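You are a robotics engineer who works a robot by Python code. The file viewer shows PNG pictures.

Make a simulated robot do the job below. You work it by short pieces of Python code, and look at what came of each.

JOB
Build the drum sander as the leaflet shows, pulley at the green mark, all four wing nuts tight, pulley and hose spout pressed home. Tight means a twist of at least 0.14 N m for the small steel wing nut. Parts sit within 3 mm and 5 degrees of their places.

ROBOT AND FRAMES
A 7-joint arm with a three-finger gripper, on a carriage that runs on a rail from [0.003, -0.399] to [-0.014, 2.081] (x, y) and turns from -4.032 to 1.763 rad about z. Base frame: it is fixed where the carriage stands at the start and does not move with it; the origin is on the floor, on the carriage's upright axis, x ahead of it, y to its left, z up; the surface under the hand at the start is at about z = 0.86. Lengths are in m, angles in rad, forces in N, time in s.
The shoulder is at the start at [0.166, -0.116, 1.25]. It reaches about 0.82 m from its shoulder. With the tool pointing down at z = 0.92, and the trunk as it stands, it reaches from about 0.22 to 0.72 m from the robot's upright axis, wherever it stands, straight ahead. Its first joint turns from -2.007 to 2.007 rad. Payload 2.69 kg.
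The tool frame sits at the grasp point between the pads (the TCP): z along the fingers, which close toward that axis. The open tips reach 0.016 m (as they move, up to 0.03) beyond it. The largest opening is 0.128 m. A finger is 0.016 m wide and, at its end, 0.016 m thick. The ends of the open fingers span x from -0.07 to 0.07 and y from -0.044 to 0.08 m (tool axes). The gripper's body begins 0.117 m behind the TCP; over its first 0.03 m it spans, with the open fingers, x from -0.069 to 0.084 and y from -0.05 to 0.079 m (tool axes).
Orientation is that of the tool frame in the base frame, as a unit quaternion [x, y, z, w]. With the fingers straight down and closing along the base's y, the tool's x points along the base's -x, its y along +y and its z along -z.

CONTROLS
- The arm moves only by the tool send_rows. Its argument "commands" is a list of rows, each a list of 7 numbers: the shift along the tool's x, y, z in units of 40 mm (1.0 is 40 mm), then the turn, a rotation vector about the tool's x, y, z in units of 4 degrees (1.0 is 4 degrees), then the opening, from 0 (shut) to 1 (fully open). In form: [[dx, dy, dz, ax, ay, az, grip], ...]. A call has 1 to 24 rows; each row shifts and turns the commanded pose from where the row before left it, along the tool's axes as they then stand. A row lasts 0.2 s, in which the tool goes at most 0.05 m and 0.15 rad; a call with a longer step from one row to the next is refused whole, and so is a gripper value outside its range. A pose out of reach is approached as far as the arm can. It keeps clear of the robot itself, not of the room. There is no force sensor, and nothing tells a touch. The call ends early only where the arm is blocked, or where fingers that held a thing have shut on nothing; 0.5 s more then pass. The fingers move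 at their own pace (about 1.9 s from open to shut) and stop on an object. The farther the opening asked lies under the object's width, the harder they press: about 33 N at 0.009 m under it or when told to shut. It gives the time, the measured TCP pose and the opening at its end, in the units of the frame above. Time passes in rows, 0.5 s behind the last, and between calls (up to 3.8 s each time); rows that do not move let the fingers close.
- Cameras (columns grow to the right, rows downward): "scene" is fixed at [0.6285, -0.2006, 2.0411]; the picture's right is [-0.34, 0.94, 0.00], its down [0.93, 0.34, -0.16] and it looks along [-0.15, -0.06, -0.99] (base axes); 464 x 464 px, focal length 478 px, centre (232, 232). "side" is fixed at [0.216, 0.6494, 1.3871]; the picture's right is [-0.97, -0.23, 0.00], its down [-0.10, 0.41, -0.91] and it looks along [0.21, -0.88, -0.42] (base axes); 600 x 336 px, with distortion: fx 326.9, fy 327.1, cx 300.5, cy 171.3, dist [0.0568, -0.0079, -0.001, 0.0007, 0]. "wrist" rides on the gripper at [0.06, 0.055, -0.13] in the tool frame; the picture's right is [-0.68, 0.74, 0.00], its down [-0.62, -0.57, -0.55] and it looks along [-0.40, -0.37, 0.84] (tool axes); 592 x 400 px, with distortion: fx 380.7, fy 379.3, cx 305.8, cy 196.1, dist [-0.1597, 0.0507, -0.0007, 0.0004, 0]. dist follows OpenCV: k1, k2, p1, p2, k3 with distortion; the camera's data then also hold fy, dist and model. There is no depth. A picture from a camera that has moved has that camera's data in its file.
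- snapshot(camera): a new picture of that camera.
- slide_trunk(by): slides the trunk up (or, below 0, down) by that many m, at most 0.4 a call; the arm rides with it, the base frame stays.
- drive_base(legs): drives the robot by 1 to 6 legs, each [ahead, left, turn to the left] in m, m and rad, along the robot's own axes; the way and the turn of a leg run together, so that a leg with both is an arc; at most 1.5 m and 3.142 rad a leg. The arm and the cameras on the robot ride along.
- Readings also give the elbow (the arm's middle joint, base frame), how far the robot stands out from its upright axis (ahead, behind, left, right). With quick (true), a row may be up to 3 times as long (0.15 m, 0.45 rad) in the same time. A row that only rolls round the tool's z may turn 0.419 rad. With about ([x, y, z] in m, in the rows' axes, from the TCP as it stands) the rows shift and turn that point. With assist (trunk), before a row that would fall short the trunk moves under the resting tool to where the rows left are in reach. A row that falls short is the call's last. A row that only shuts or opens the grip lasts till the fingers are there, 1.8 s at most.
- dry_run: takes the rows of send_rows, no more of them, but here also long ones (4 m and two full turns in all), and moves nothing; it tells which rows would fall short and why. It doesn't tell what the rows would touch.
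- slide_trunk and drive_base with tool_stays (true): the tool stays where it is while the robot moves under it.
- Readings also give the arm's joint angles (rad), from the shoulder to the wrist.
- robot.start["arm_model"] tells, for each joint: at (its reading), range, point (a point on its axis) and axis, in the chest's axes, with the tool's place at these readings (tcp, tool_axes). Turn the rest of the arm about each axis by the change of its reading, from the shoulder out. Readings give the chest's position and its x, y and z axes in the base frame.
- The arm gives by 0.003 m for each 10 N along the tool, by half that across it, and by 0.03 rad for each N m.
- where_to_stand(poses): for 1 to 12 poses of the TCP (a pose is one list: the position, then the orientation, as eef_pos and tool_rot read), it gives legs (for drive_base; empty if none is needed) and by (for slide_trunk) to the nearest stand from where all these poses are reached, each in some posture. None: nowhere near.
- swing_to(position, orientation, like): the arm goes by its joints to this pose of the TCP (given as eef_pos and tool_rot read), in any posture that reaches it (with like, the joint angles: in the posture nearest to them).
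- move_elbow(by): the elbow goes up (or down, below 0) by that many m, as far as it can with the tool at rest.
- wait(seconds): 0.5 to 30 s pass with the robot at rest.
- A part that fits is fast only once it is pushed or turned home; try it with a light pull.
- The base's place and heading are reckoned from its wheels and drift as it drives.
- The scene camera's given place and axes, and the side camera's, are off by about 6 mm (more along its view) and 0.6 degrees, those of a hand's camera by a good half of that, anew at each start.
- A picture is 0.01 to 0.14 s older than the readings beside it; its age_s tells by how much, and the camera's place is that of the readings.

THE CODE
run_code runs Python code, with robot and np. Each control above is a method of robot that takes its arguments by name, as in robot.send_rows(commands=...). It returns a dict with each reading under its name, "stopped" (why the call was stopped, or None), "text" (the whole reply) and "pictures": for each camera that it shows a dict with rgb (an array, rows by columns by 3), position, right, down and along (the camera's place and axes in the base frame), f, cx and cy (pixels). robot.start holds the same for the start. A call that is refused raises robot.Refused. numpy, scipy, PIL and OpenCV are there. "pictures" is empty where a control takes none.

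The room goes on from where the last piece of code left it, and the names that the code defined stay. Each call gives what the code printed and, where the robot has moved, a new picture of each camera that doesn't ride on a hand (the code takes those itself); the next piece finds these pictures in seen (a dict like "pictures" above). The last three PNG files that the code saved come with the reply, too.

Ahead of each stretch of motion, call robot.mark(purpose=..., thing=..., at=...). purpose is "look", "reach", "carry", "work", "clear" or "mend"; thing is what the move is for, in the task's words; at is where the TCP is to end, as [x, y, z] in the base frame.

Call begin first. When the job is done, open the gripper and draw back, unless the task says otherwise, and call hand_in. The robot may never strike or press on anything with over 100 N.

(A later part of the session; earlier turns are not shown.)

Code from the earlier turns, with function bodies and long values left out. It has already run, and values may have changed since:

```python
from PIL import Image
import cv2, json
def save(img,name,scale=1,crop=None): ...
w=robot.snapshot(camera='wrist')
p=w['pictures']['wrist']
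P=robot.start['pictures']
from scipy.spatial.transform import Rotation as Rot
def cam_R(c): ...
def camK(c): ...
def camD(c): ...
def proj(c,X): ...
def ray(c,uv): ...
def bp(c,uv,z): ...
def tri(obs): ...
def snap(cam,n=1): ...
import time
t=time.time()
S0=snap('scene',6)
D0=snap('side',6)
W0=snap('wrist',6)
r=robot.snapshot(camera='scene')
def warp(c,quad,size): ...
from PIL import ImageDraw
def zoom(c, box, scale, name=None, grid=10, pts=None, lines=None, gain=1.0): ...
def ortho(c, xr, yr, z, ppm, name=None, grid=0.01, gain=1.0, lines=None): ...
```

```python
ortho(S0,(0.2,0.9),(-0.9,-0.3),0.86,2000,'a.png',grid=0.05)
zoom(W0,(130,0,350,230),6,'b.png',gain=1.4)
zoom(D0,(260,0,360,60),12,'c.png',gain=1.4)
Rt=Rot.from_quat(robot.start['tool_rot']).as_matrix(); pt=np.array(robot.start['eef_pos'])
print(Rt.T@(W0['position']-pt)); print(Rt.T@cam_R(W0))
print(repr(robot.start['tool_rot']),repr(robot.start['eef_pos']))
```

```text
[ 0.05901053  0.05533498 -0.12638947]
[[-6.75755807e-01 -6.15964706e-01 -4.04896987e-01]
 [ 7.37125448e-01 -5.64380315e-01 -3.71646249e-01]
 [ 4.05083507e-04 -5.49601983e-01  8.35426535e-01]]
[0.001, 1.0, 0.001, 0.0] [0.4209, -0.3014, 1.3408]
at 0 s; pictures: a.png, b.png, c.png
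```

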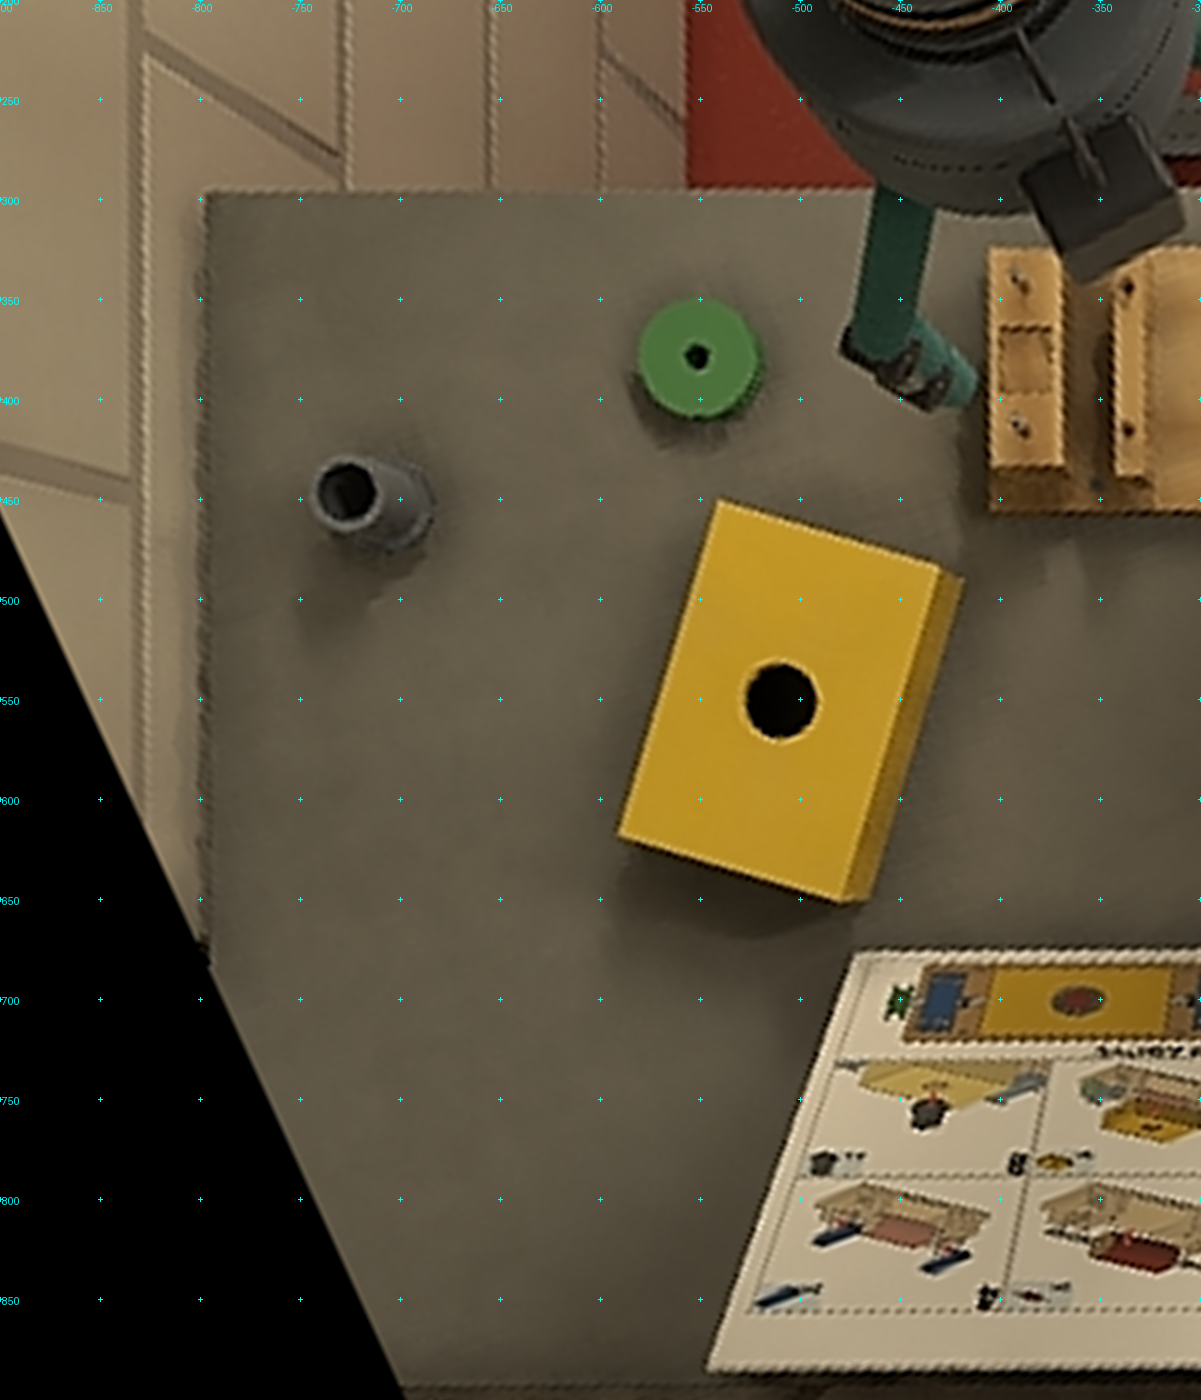

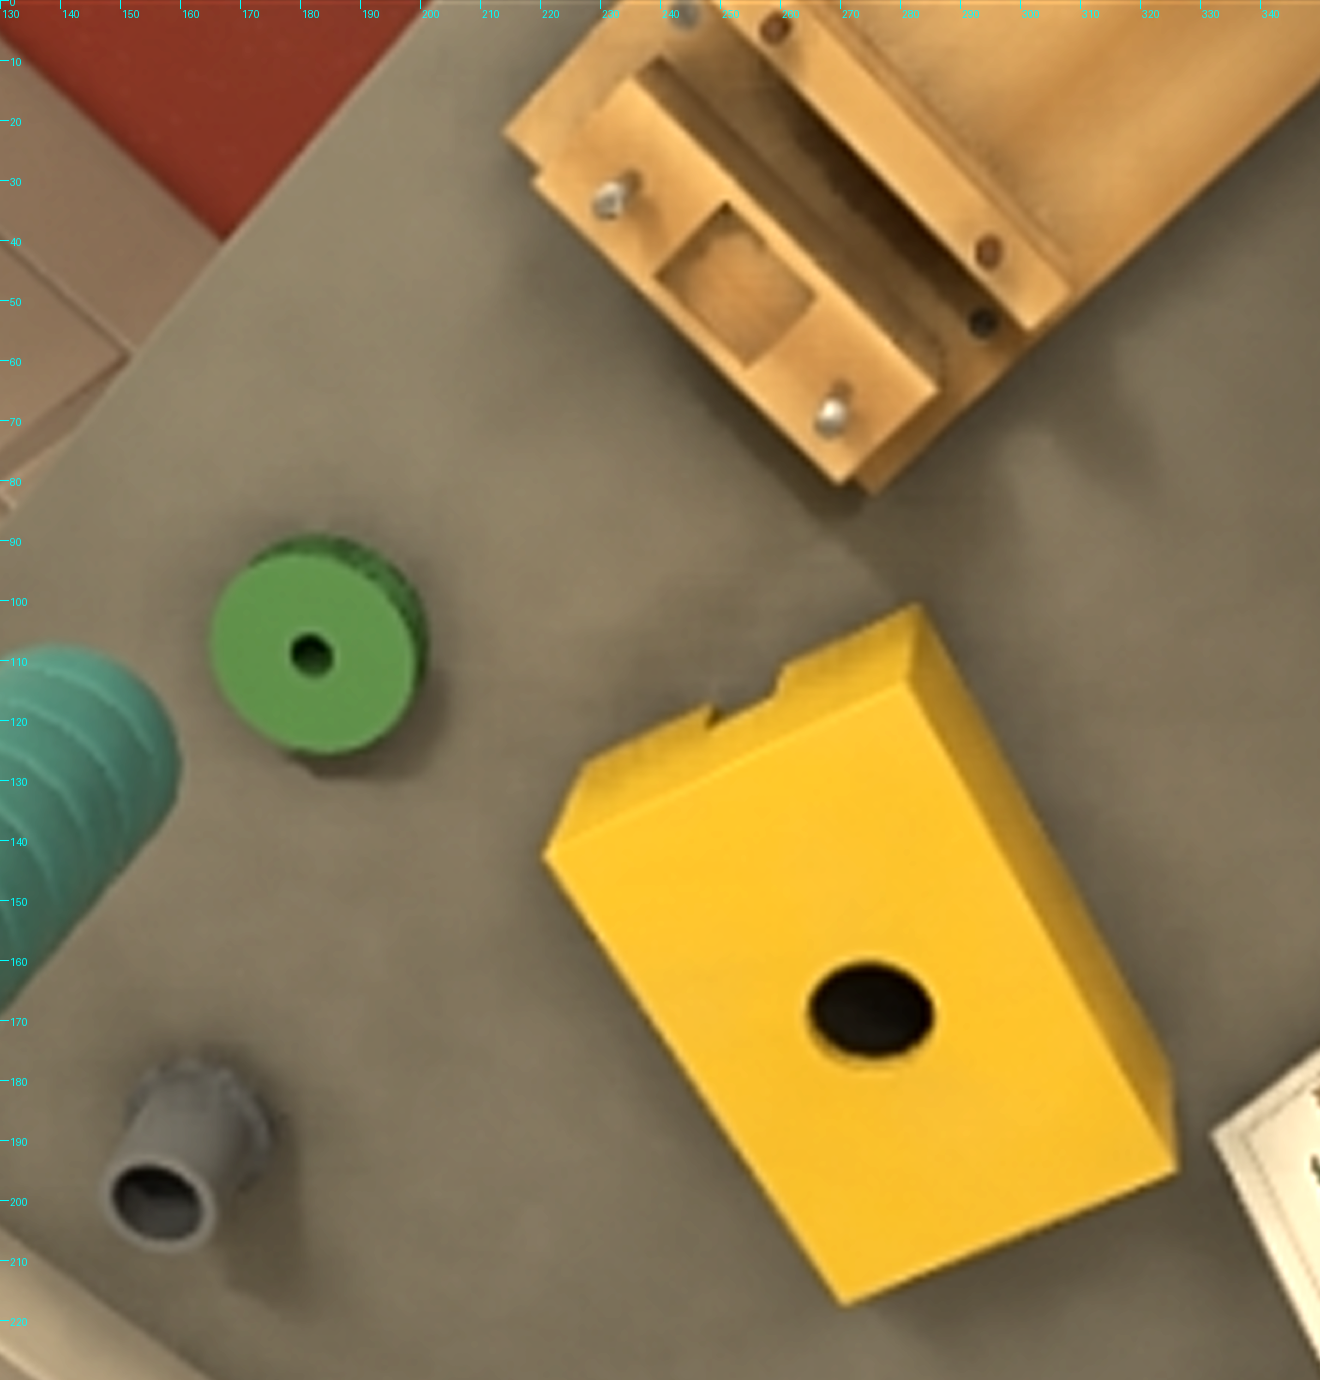

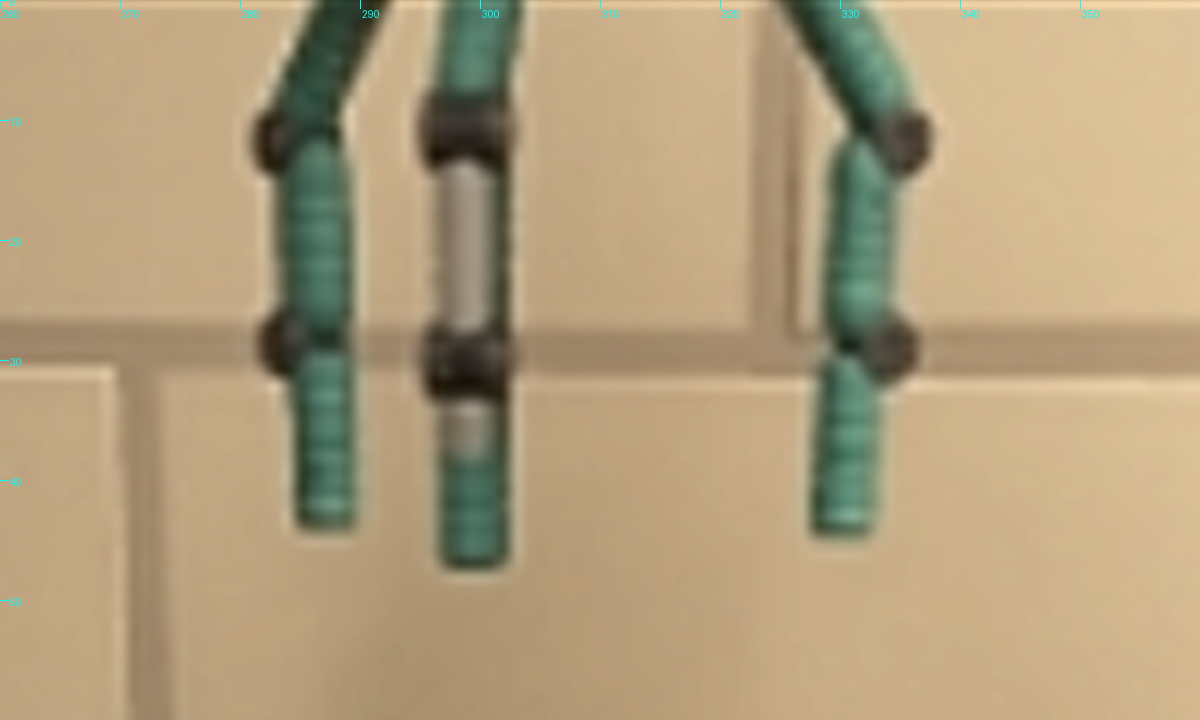

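```python
from scipy.optimize import least_squares
from scipy.spatial.transform import Slerp
AM=robot.start['arm_model']
R0=np.diag([-1.,1,-1])
def Rz(deg): return Rot.from_euler('z',deg,degrees=True).as_matrix()
def Rdown(psi): return Rz(psi)@R0
def yaw_of(R): return np.degrees(np.arctan2(-R[0,1],R[1,1]))
def fk(q,chest=np.array([0,0,1.2711]),all=False):
    R=np.eye(3); t=np.zeros(3); pts=[]; axs=[]
    for i in range(7):
        a=np.array(AM['axis'][i]); a=a/np.linalg.norm(a); p=np.array(AM['point'][i])
        pts.append(R@p+t+chest); axs.append(R@a)
        Ri=Rot.from_rotvec(a*(q[i]-AM['at'][i])).as_matrix()
        t=R@(p-Ri@p)+t; R=R@Ri
    P_=R@np.array(AM['tcp'])+t+chest; RR=R@np.array(AM['tool_axes']).T
    return (P_,RR,pts,axs) if all else (P_,RR)
def ik(p,R,q0,q1=None,chest=np.array([0,0,1.2711])):
    def f(q):
        a,b=fk(q,chest); r=[*(a-p),*(0.3*Rot.from_matrix(b@R.T).as_rotvec())]
        r.append(0.01*(q[0]-(q0[0] if q1 is None else q1))); return r
    s=least_squares(f,q0); return s.x,np.linalg.norm(s.fun[:6])
class St: pass
st=St(); st.last=robot.start; st.cp=np.array(robot.start['eef_pos']); st.cR=Rot.from_quat(robot.start['tool_rot']).as_matrix(); st.g=1.0
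LOG=[]
def meas():
    return np.array(st.last['eef_pos']),Rot.from_quat(st.last['tool_rot']).as_matrix()
def report(r=None):
    r=r or st.last; p,R=meas()
    print('t %.1f'%r['clock'],'stop',r['stopped'],'pos',np.round(p*1000,1),'yaw %.1f'%yaw_of(R),'err mm',np.round((p-st.cp)*1000,1),'deg',np.round(np.degrees(Rot.from_matrix(R@st.cR.T).as_rotvec()),2),'w %.1f'%(r['gripper_width']*1000),'q',r['joint angles'],'chest z',r['chest position'][2])
def rows_from(poses):
    rows=[]; p,R=st.cp.copy(),st.cR.copy()
    for (pn,Rn,g) in poses:
        d=R.T@(pn-p)/0.04; a=np.degrees(Rot.from_matrix(R.T@Rn).as_rotvec())/4
        d[np.abs(d)<1e-9]=0; a[np.abs(a)<1e-9]=0
        rows.append([*map(float,d),*map(float,a),float(np.clip(g,0,1))]); p,R=pn,Rn
    return rows
def send(poses,quiet=False):
    n=len(poses); k=int(np.ceil(n/24)); 
    for part in np.array_split(np.arange(n),k):
        ch=[poses[i] for i in part]
        r=robot.send_rows(commands=rows_from(ch)); st.last=r
        st.cp,st.cR,st.g=np.array(ch[-1][0]),np.array(ch[-1][1]),ch[-1][2]
        LOG.append((st.cp.copy(),st.cR.copy(),st.g,{k:v for k,v in r.items() if k!='pictures'}))
        if r['stopped']:
            print('STOPPED:',r['text']); break
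    if not quiet: report()
    return r
def plan(wps,v=0.035,w=0.12,blend=0.03,g_span=(0,1)):
    # wps: list of (pos, R or None, width_m or None); a smooth path through them, eased at both ends
    P_=[st.cp.copy()]; Rs=[st.cR.copy()]; G=[st.g]
    for p,R,g in wps:
        P_.append(np.array(p,float)); Rs.append(Rs[-1] if R is None else R); G.append(G[-1] if g is None else g/0.128)
    T=[0]
    for i in range(1,len(P_)):
        T.append(T[-1]+max(np.linalg.norm(P_[i]-P_[i-1])/v,Rot.from_matrix(Rs[i-1].T@Rs[i]).magnitude()/w,1e-3))
    T=np.array(T); sl=Slerp(T,Rot.from_matrix(np.array(Rs))); P_=np.array(P_)
    lin=lambda s: np.array([np.interp(s,T,P_[:,k]) for k in range(3)])
    def pos(s):
        for i in range(1,len(T)-1):
            b=min(blend/v,(T[i]-T[i-1])/2,(T[i+1]-T[i])/2)
            if abs(s-T[i])<b:
                u=(s-T[i]+b)/(2*b); return (1-u)**2*lin(T[i]-b)+2*u*(1-u)*P_[i]+u*u*lin(T[i]+b)
        return lin(s)
    n=1
    while True:
        wt=np.minimum(1,np.minimum(np.arange(1,n+1),np.arange(n,0,-1))/2.5)
        if wt.sum()>=T[-1]: break
        n+=1
    ss=np.minimum(np.cumsum(wt)/wt.sum()*T[-1],T[-1])
    out=[(pos(s),sl(s).as_matrix(),float(np.interp(s,T,G))) for s in ss]
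    out[-1]=(P_[-1],Rs[-1],G[-1])
    return out
def go(wps,**k): return send(plan(wps,**k))
def grip(wd): return send([(st.cp.copy(),st.cR.copy(),wd/0.128)])
def dry(poses):
    r=robot.dry_run(commands=rows_from(poses)); print(r['text']); return r
IM={}
def shot(name,n=3,show=2):
    c=snap('wrist',n); c['tp'],c['tR']=meas(); c['cp'],c['cR']=st.cp.copy(),st.cR.copy(); c['w']=st.last['gripper_width']; c['q']=st.last['joint angles']
    IM[name]=c
    if show: save(np.clip(c['rgb']*1.3,0,255).astype(np.uint8),'w_%s.png'%name,show)
    return c
W0['tp'],W0['tR']=meas(); W0['w']=0.1281; W0['cp'],W0['cR']=st.cp.copy(),st.cR.copy(); IM['w0']=W0
q0=np.array(robot.start['joint angles'])
for nm,p in dict(b1=(0.362,-0.04,0.9),b2=(0.558,0.128,0.9),pedL=(0.39,-0.125,0.96),pedR=(0.39,-0.38,0.96),cap2=(0.495,0.19,0.9),drum=(0.585,-0.08,0.92)).items():
    az=np.arctan2(p[1],p[0]-0.06)
    for q1 in (-az+0.6,-az):
        q,e=ik(np.array(p),Rdown(0),np.array([q1,0,1,1.5,0,0.7,-1.]),q1); print(nm,np.round(q,2),round(e,4))
pl=plan([((0.38,-0.13,1.10),Rdown(-6),0.10)]); print(len(pl)); dry(pl)
```

```text
b1 [ 0.73 -1.07  0.96  2.59  0.12 -0.46  0.45] 0.0
b1 [ 0.13  0.    1.05  2.77  0.21 -0.79  0.07] 0.0
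b2 [ 0.35 -0.83  1.07  1.66 -0.12  0.48  0.36] 0.0
b2 [-0.25  0.    1.01  1.87 -0.08  0.31  0.17] 0.0
pedL [ 0.96 -0.98  0.68  2.47  0.01 -0.01  0.01] 0.0
pedL [ 0.36  0.    0.66  2.66  0.05 -0.22 -0.31] 0.0
pedR [ 1.46 -0.83  0.87  1.77  3.29 -0.57 -3.62] 0.0
pedR [ 0.86  0.    0.8   1.98 -0.11  0.42 -0.96] 0.0
cap2 [ 0.19 -0.85  1.    1.87 -0.08  0.31  0.59] 0.0
cap2 [-0.41  0.    0.96  2.06 -0.03  0.14  0.38] 0.0
drum [ 0.75 -0.82  1.04  1.58 -0.15  0.6  -0.09] 0.0
drum [ 0.15  0.    0.97  1.8  -0.11  0.43 -0.26] 0.0
11
every row is in reach
at 0 s; pictures: scene, side
```

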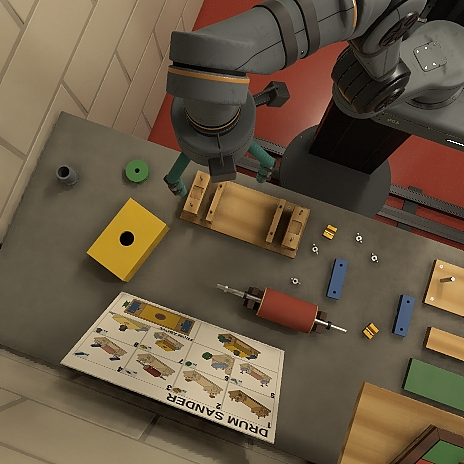

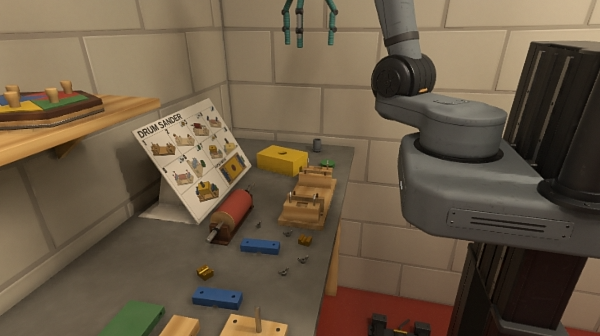

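```python
for dz in (-0.15,-0.22,-0.3):
  print(dz)
  for nm,p in dict(b1=(0.362,-0.04,0.89),n=(0.352,0.035,0.89),b2=(0.558,0.128,0.89),pedL=(0.355,-0.125,0.98),pedR=(0.425,-0.38,0.96),cap2=(0.495,0.19,0.89),drum=(0.585,-0.08,1.02)).items():
    for q1 in (0.83,1.3):
        q,e=ik(np.array(p),Rdown(0),np.array([q1,-1,0.5,1.8,0,1,0.]),q1,chest=np.array([0,0,1.2711+dz])); print('  ',nm,np.round(q,2),round(e,4))
```

```text
-0.15
   b1 [ 0.83 -1.2   0.29  2.59 -0.08  0.3   0.29] 0.0
   b1 [ 1.3  -1.7   0.44  2.27 -0.13  0.5   0.28] 0.0
   n [ 0.83 -1.51  0.35  2.46 -0.1   0.38  0.59] 0.0
   n [ 1.3  -1.94  0.5   2.14 -0.15  0.59  0.49] 0.0
   b2 [ 0.83 -1.39  0.91  1.25 -0.31  1.15  0.24] 0.0
   b2 [ 1.22 -1.78  1.36  0.27 -0.58  1.83 -0.02] 0.0001
   pedL [ 0.83 -0.78 -0.09  2.51 -0.22  0.85 -0.27] 0.0
   pedL [ 1.3  -1.4   0.11  2.26 -0.24  0.9  -0.13] 0.0
   pedR [ 0.83 -0.03  0.49  1.76 -0.28  1.05 -1.08] 0.0
   pedR [ 1.3  -0.68  0.57  1.61 -0.31  1.13 -0.92] 0.0
   cap2 [ 0.83 -1.58  0.86  1.35 -0.29  1.09  0.45] 0.0
   cap2 [ 1.3  -2.01  1.27  0.46 -0.51  1.69  0.2 ] 0.0
   drum [ 0.83 -0.92  0.59  1.31 -0.43  1.48 -0.34] 0.0
   drum [ 1.3  -1.45  0.97  0.55 -0.65  1.98 -0.5 ] 0.0
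-0.22
   b1 [ 0.83 -1.2   0.03  2.48 -0.19  0.74  0.18] 0.0
   b1 [ 1.3  -1.7   0.24  2.18 -0.22  0.84  0.18] 0.0
   n [ 0.83 -1.51  0.12  2.36 -0.2   0.77  0.48] 0.0
   n [ 1.3  -1.94  0.32  2.05 -0.24  0.9   0.4 ] 0.0
   b2 [ 0.83 -1.39  0.81  1.14 -0.4   1.41  0.15] 0.0
   b2 [ 1.15 -1.71  1.22  0.27 -0.68  2.02 -0.12] 0.0001
   pedL [ 0.83 -0.78 -0.24  2.3  -0.35  1.27 -0.4 ] 0.0
   pedL [ 1.3  -1.4  -0.01  2.07 -0.35  1.27 -0.25] 0.0
   pedR [ 0.83 -0.03  0.39  1.6  -0.38  1.36 -1.18] 0.0
   pedR [ 1.3  -0.68  0.49  1.44 -0.41  1.44 -1.03] 0.0
   cap2 [ 0.83 -1.58  0.76  1.25 -0.38  1.34  0.37] 0.0
   cap2 [ 1.24 -1.96  1.22  0.27 -0.68  2.02  0.05] 0.0001
   drum [ 0.83 -0.92  0.58  1.02 -0.59  1.87 -0.51] 0.0
   drum [ 1.13 -1.27  0.96  0.27 -0.96  2.47 -0.83] 0.0002
-0.3
   b1 [ 0.83 -1.2  -0.15  2.26 -0.33  1.21  0.04] 0.0
   b1 [ 1.3  -1.7   0.1   1.99 -0.34  1.25  0.06] 0.0
   n [ 0.83 -1.51 -0.05  2.16 -0.33  1.21  0.35] 0.0
   n [ 1.3  -1.94  0.19  1.86 -0.36  1.28  0.28] 0.0
   b2 [ 0.83 -1.39  0.78  0.86 -0.57  1.82 -0.01] 0.0
   b2 [ 0.99 -1.55  1.06  0.27 -0.83  2.28 -0.26] 0.0003
   pedL [ 0.83 -0.78 -0.28  1.99 -0.53  1.72 -0.58] 0.0
   pedL [ 1.3  -1.4  -0.06  1.78 -0.52  1.71 -0.42] 0.0
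   pedR [ 0.83 -0.03  0.36  1.3  -0.55  1.78 -1.35] 0.0
   pedR [ 1.3  -0.68  0.47  1.12 -0.6   1.87 -1.21] 0.0
   cap2 [ 0.83 -1.58  0.71  1.   -0.53  1.73  0.22] 0.0
   cap2 [ 1.07 -1.81  1.06  0.27 -0.83  2.28 -0.09] 0.0002
   drum [ 0.74 -0.8   0.77  0.28 -1.56  3.13 -1.5 ] 0.0001
   drum [ 0.75 -0.81  0.77  0.27 -1.55  3.12 -1.48] 0.0008
at 0 s; pictures: none, as the robot has not moved
```

```python
robot.mark(purpose='reach',thing='first brass bearing',at=[0.362,-0.04,0.895])
r=robot.slide_trunk(by=-0.20); st.last=r; st.cp=st.cp+[0,0,-0.2]; report(); print(r['text'])
shot('w1');
```

```text
t 2.8 stop None pos [ 422.  -300.5 1140.5] yaw 0.0 err mm [ 1.1  0.9 -0.3] deg [-0.   -0.11  0.11] w 128.1 q [0.827, -0.197, 0.201, 1.19, -0.761, 2.176, -1.393] chest z 1.0697
clock: 2.8
eef_pos: [0.422, -0.3005, 1.1405]
tool_rot: [0.0, 1.0, 0.001, 0.001]
gripper_width: 0.1281
joint angles: [0.827, -0.197, 0.201, 1.19, -0.761, 2.176, -1.393]
elbow: [0.2386, -0.17, 1.3461]
trunk travel left (down, up): [-0.687, 0.303]
robot x, y, heading: [0.0019, -0.0011, -0.001]
stands out: [0.501, 0.219, 2.292, 0.61]
chest position: [0.0004, -0.0009, 1.0697]
chest axes: [[1.0, 0.0, -0.0002], [0.0, 1.0, 0.0001], [0.0002, -0.0001, 1.0]]
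at 3 s; pictures: scene, side, w_w1.png
```

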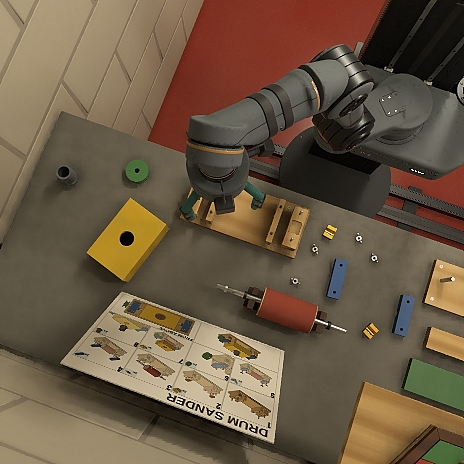

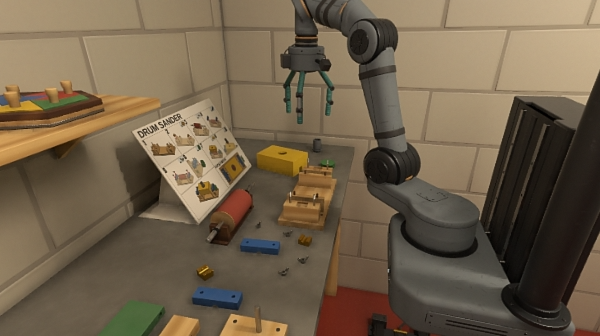

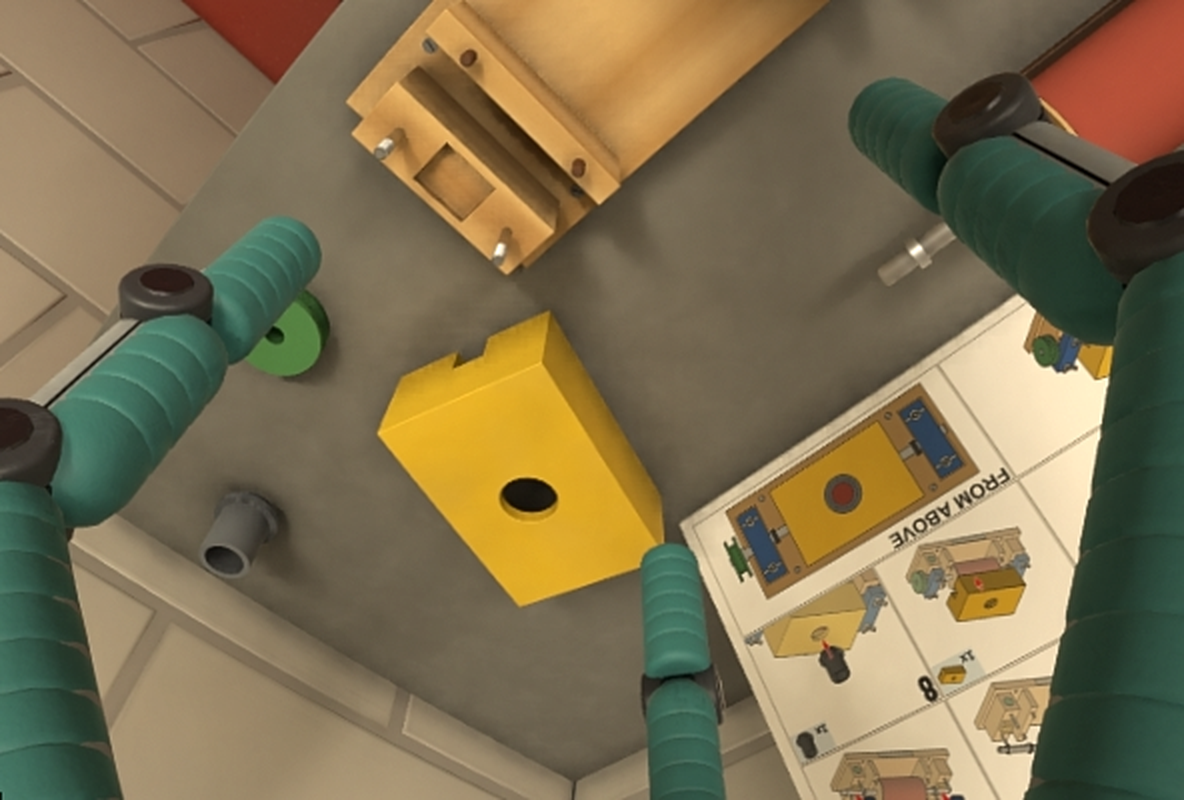

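```python
D1=snap('side',4); S1=snap('scene',4)
zoom(D1,(260,0,400,135),8,'a.png',gain=1.4)
go([((0.365,-0.055,1.02),Rdown(-8),0.085)])
shot('w2');
```

```text
t 5.2 stop None pos [ 364.7  -51.8 1016.5] yaw -8.0 err mm [-0.3  3.2 -3.5] deg [-0.34  0.02 -0.02] w 84.5 q [0.548, -0.721, -0.311, 2.283, -0.398, 1.381, -0.075] chest z 1.0706
at 5 s; pictures: scene, side, a.png, w_w2.png
```

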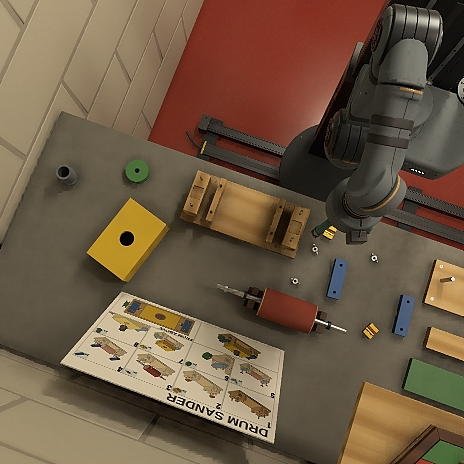

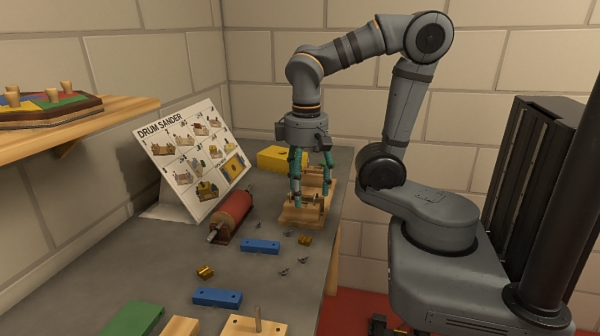

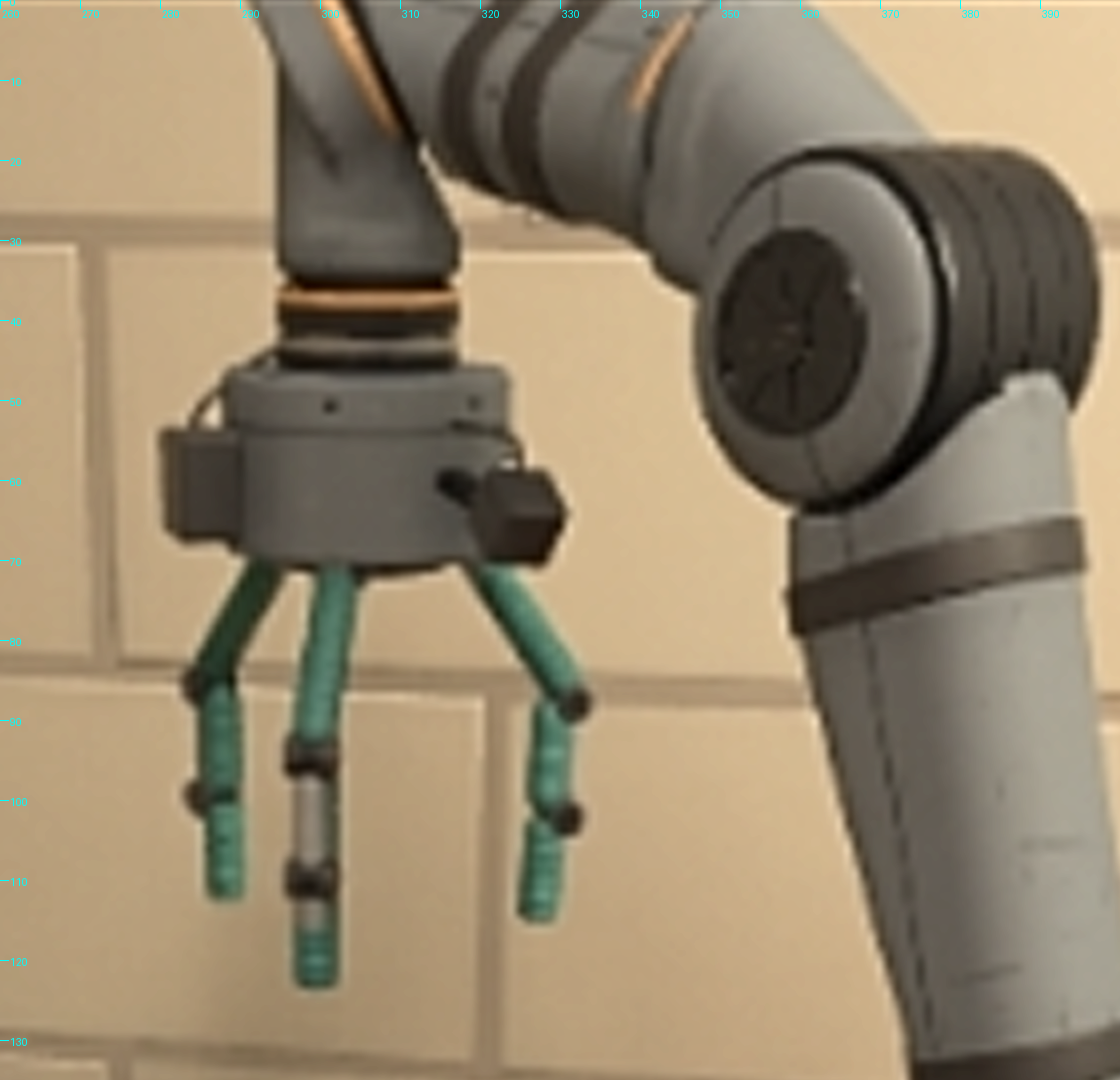

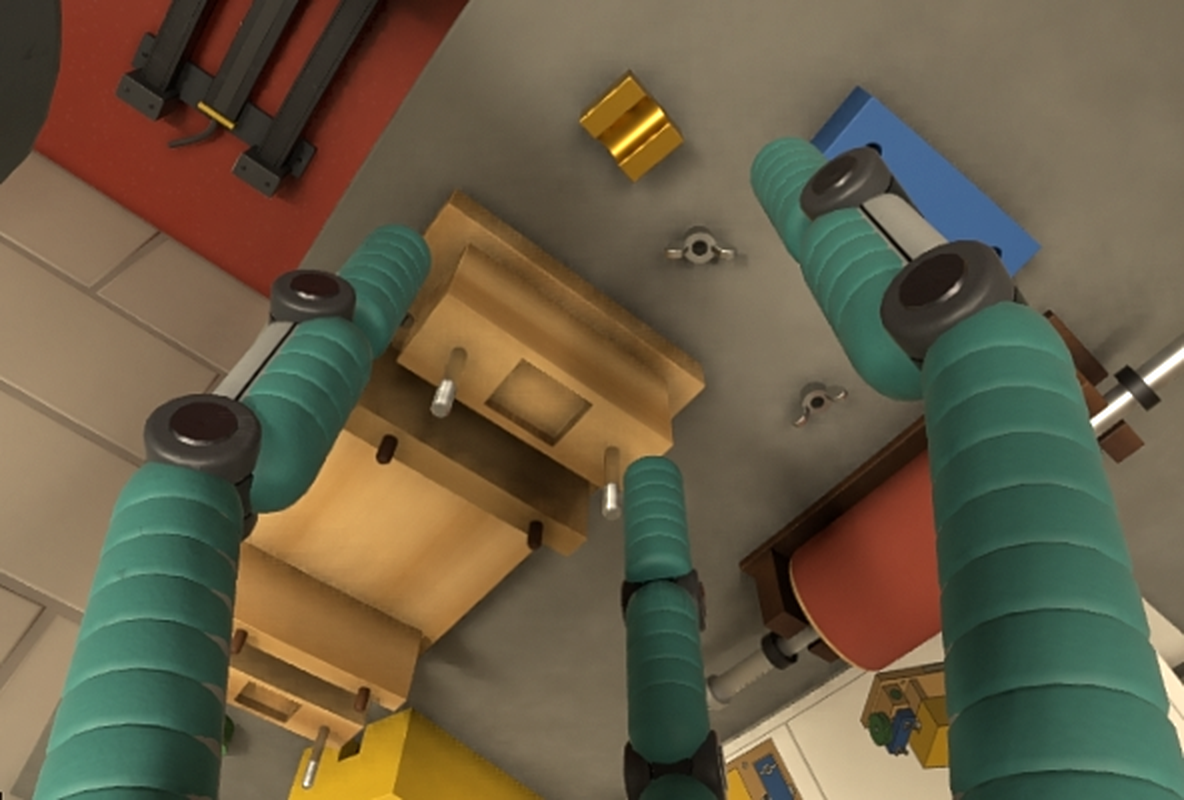

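```python
for k,c in IM.items():
    print(k,np.round(c['tR'].T@(c['position']-c['tp'])*1000,2),np.round(np.degrees(Rot.from_matrix(c['tR'].T@cam_R(c)).as_rotvec()),3))
def px2(u,v): return np.array([(u+.5)/2-.5,(v+.5)/2-.5])
w0,w1,w2=IM['w0'],IM['w1'],IM['w2']
for nm,obs in dict(k1=[(w0,(251,33.8)),(w1,px2(447,143)),(w2,px2(249,680))],k2=[(w0,(266.2,49)),(w1,px2(495,185)),(w2,px2(297,705))],k3=[(w0,(254.2,61.3)),(w1,px2(462,221)),(w2,px2(283,722))],k4=[(w0,(239.2,46.2)),(w1,px2(414,180)),(w2,px2(237,698))],
   s=[(w0,(268.5,69.5)),(w1,px2(499,257)),(w2,px2(309,783))],g1=[(w1,px2(468,60)),(w2,px2(238,648))],g2=[(w1,px2(578,169)),(w2,px2(361,705))],hoodtop=[(w1,px2(542,365)),(w2,px2(369,775))],hoodbot=[(w1,px2(549,311)),(w2,px2(412,709))]).items():
    X,e=tri(obs); print(nm,np.round(X*1000,1),e)
zoom(w2,(270,20,390,145),9,'a.png',gain=1.4)
zoom(w2,(150,50,450,320),4.5,'b.png',gain=1.5,grid=20)
```

```text
w0 [  59.01   55.33 -126.39] [-16.827 -38.324 127.944]
w1 [  59.84   53.16 -128.11] [-16.874 -38.449 127.914]
w2 [  58.45   52.5  -126.74] [-17.045 -38.32  128.162]
k1 [ 378.2 -364.7  917.5] [array([-0.7,  0.7]), array([ 0.2, -1.8]), array([0.8, 0.5])]
k2 [ 406.9 -363.2  919.9] [array([-0.6,  0.2]), array([-0.6, -1.4]), array([1.5, 0.7])]
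k3 [ 408.4 -388.7  917.8] [array([-0.2,  0.6]), array([-0.6, -1.7]), array([0.9, 0.5])]
k4 [ 379.4 -389.9  915.4] [array([-0.4,  1.2]), array([ 0.6, -2. ]), array([-0.1,  0.3])]
s [ 427.2 -374.5  951.8] [array([-0.3,  1.3]), array([ 0.6, -2.1]), array([-0.2,  0.4])]
g1 [ 360.6 -329.5  925.6] [array([-0., -0.]), array([0., 0.])]
g2 [ 427.8 -328.4  926.4] [array([-0.3, -0.2]), array([0.3, 0.1])]
hoodtop [ 487.2 -424.8  908.7] [array([-7.5, -5.5]), array([7.3, 4. ])]
hoodbot [ 493.2 -419.4  855.4] [array([-0.3, -0.2]), array([0.3, 0.2])]
at 5 s; pictures: a.png, b.png
```

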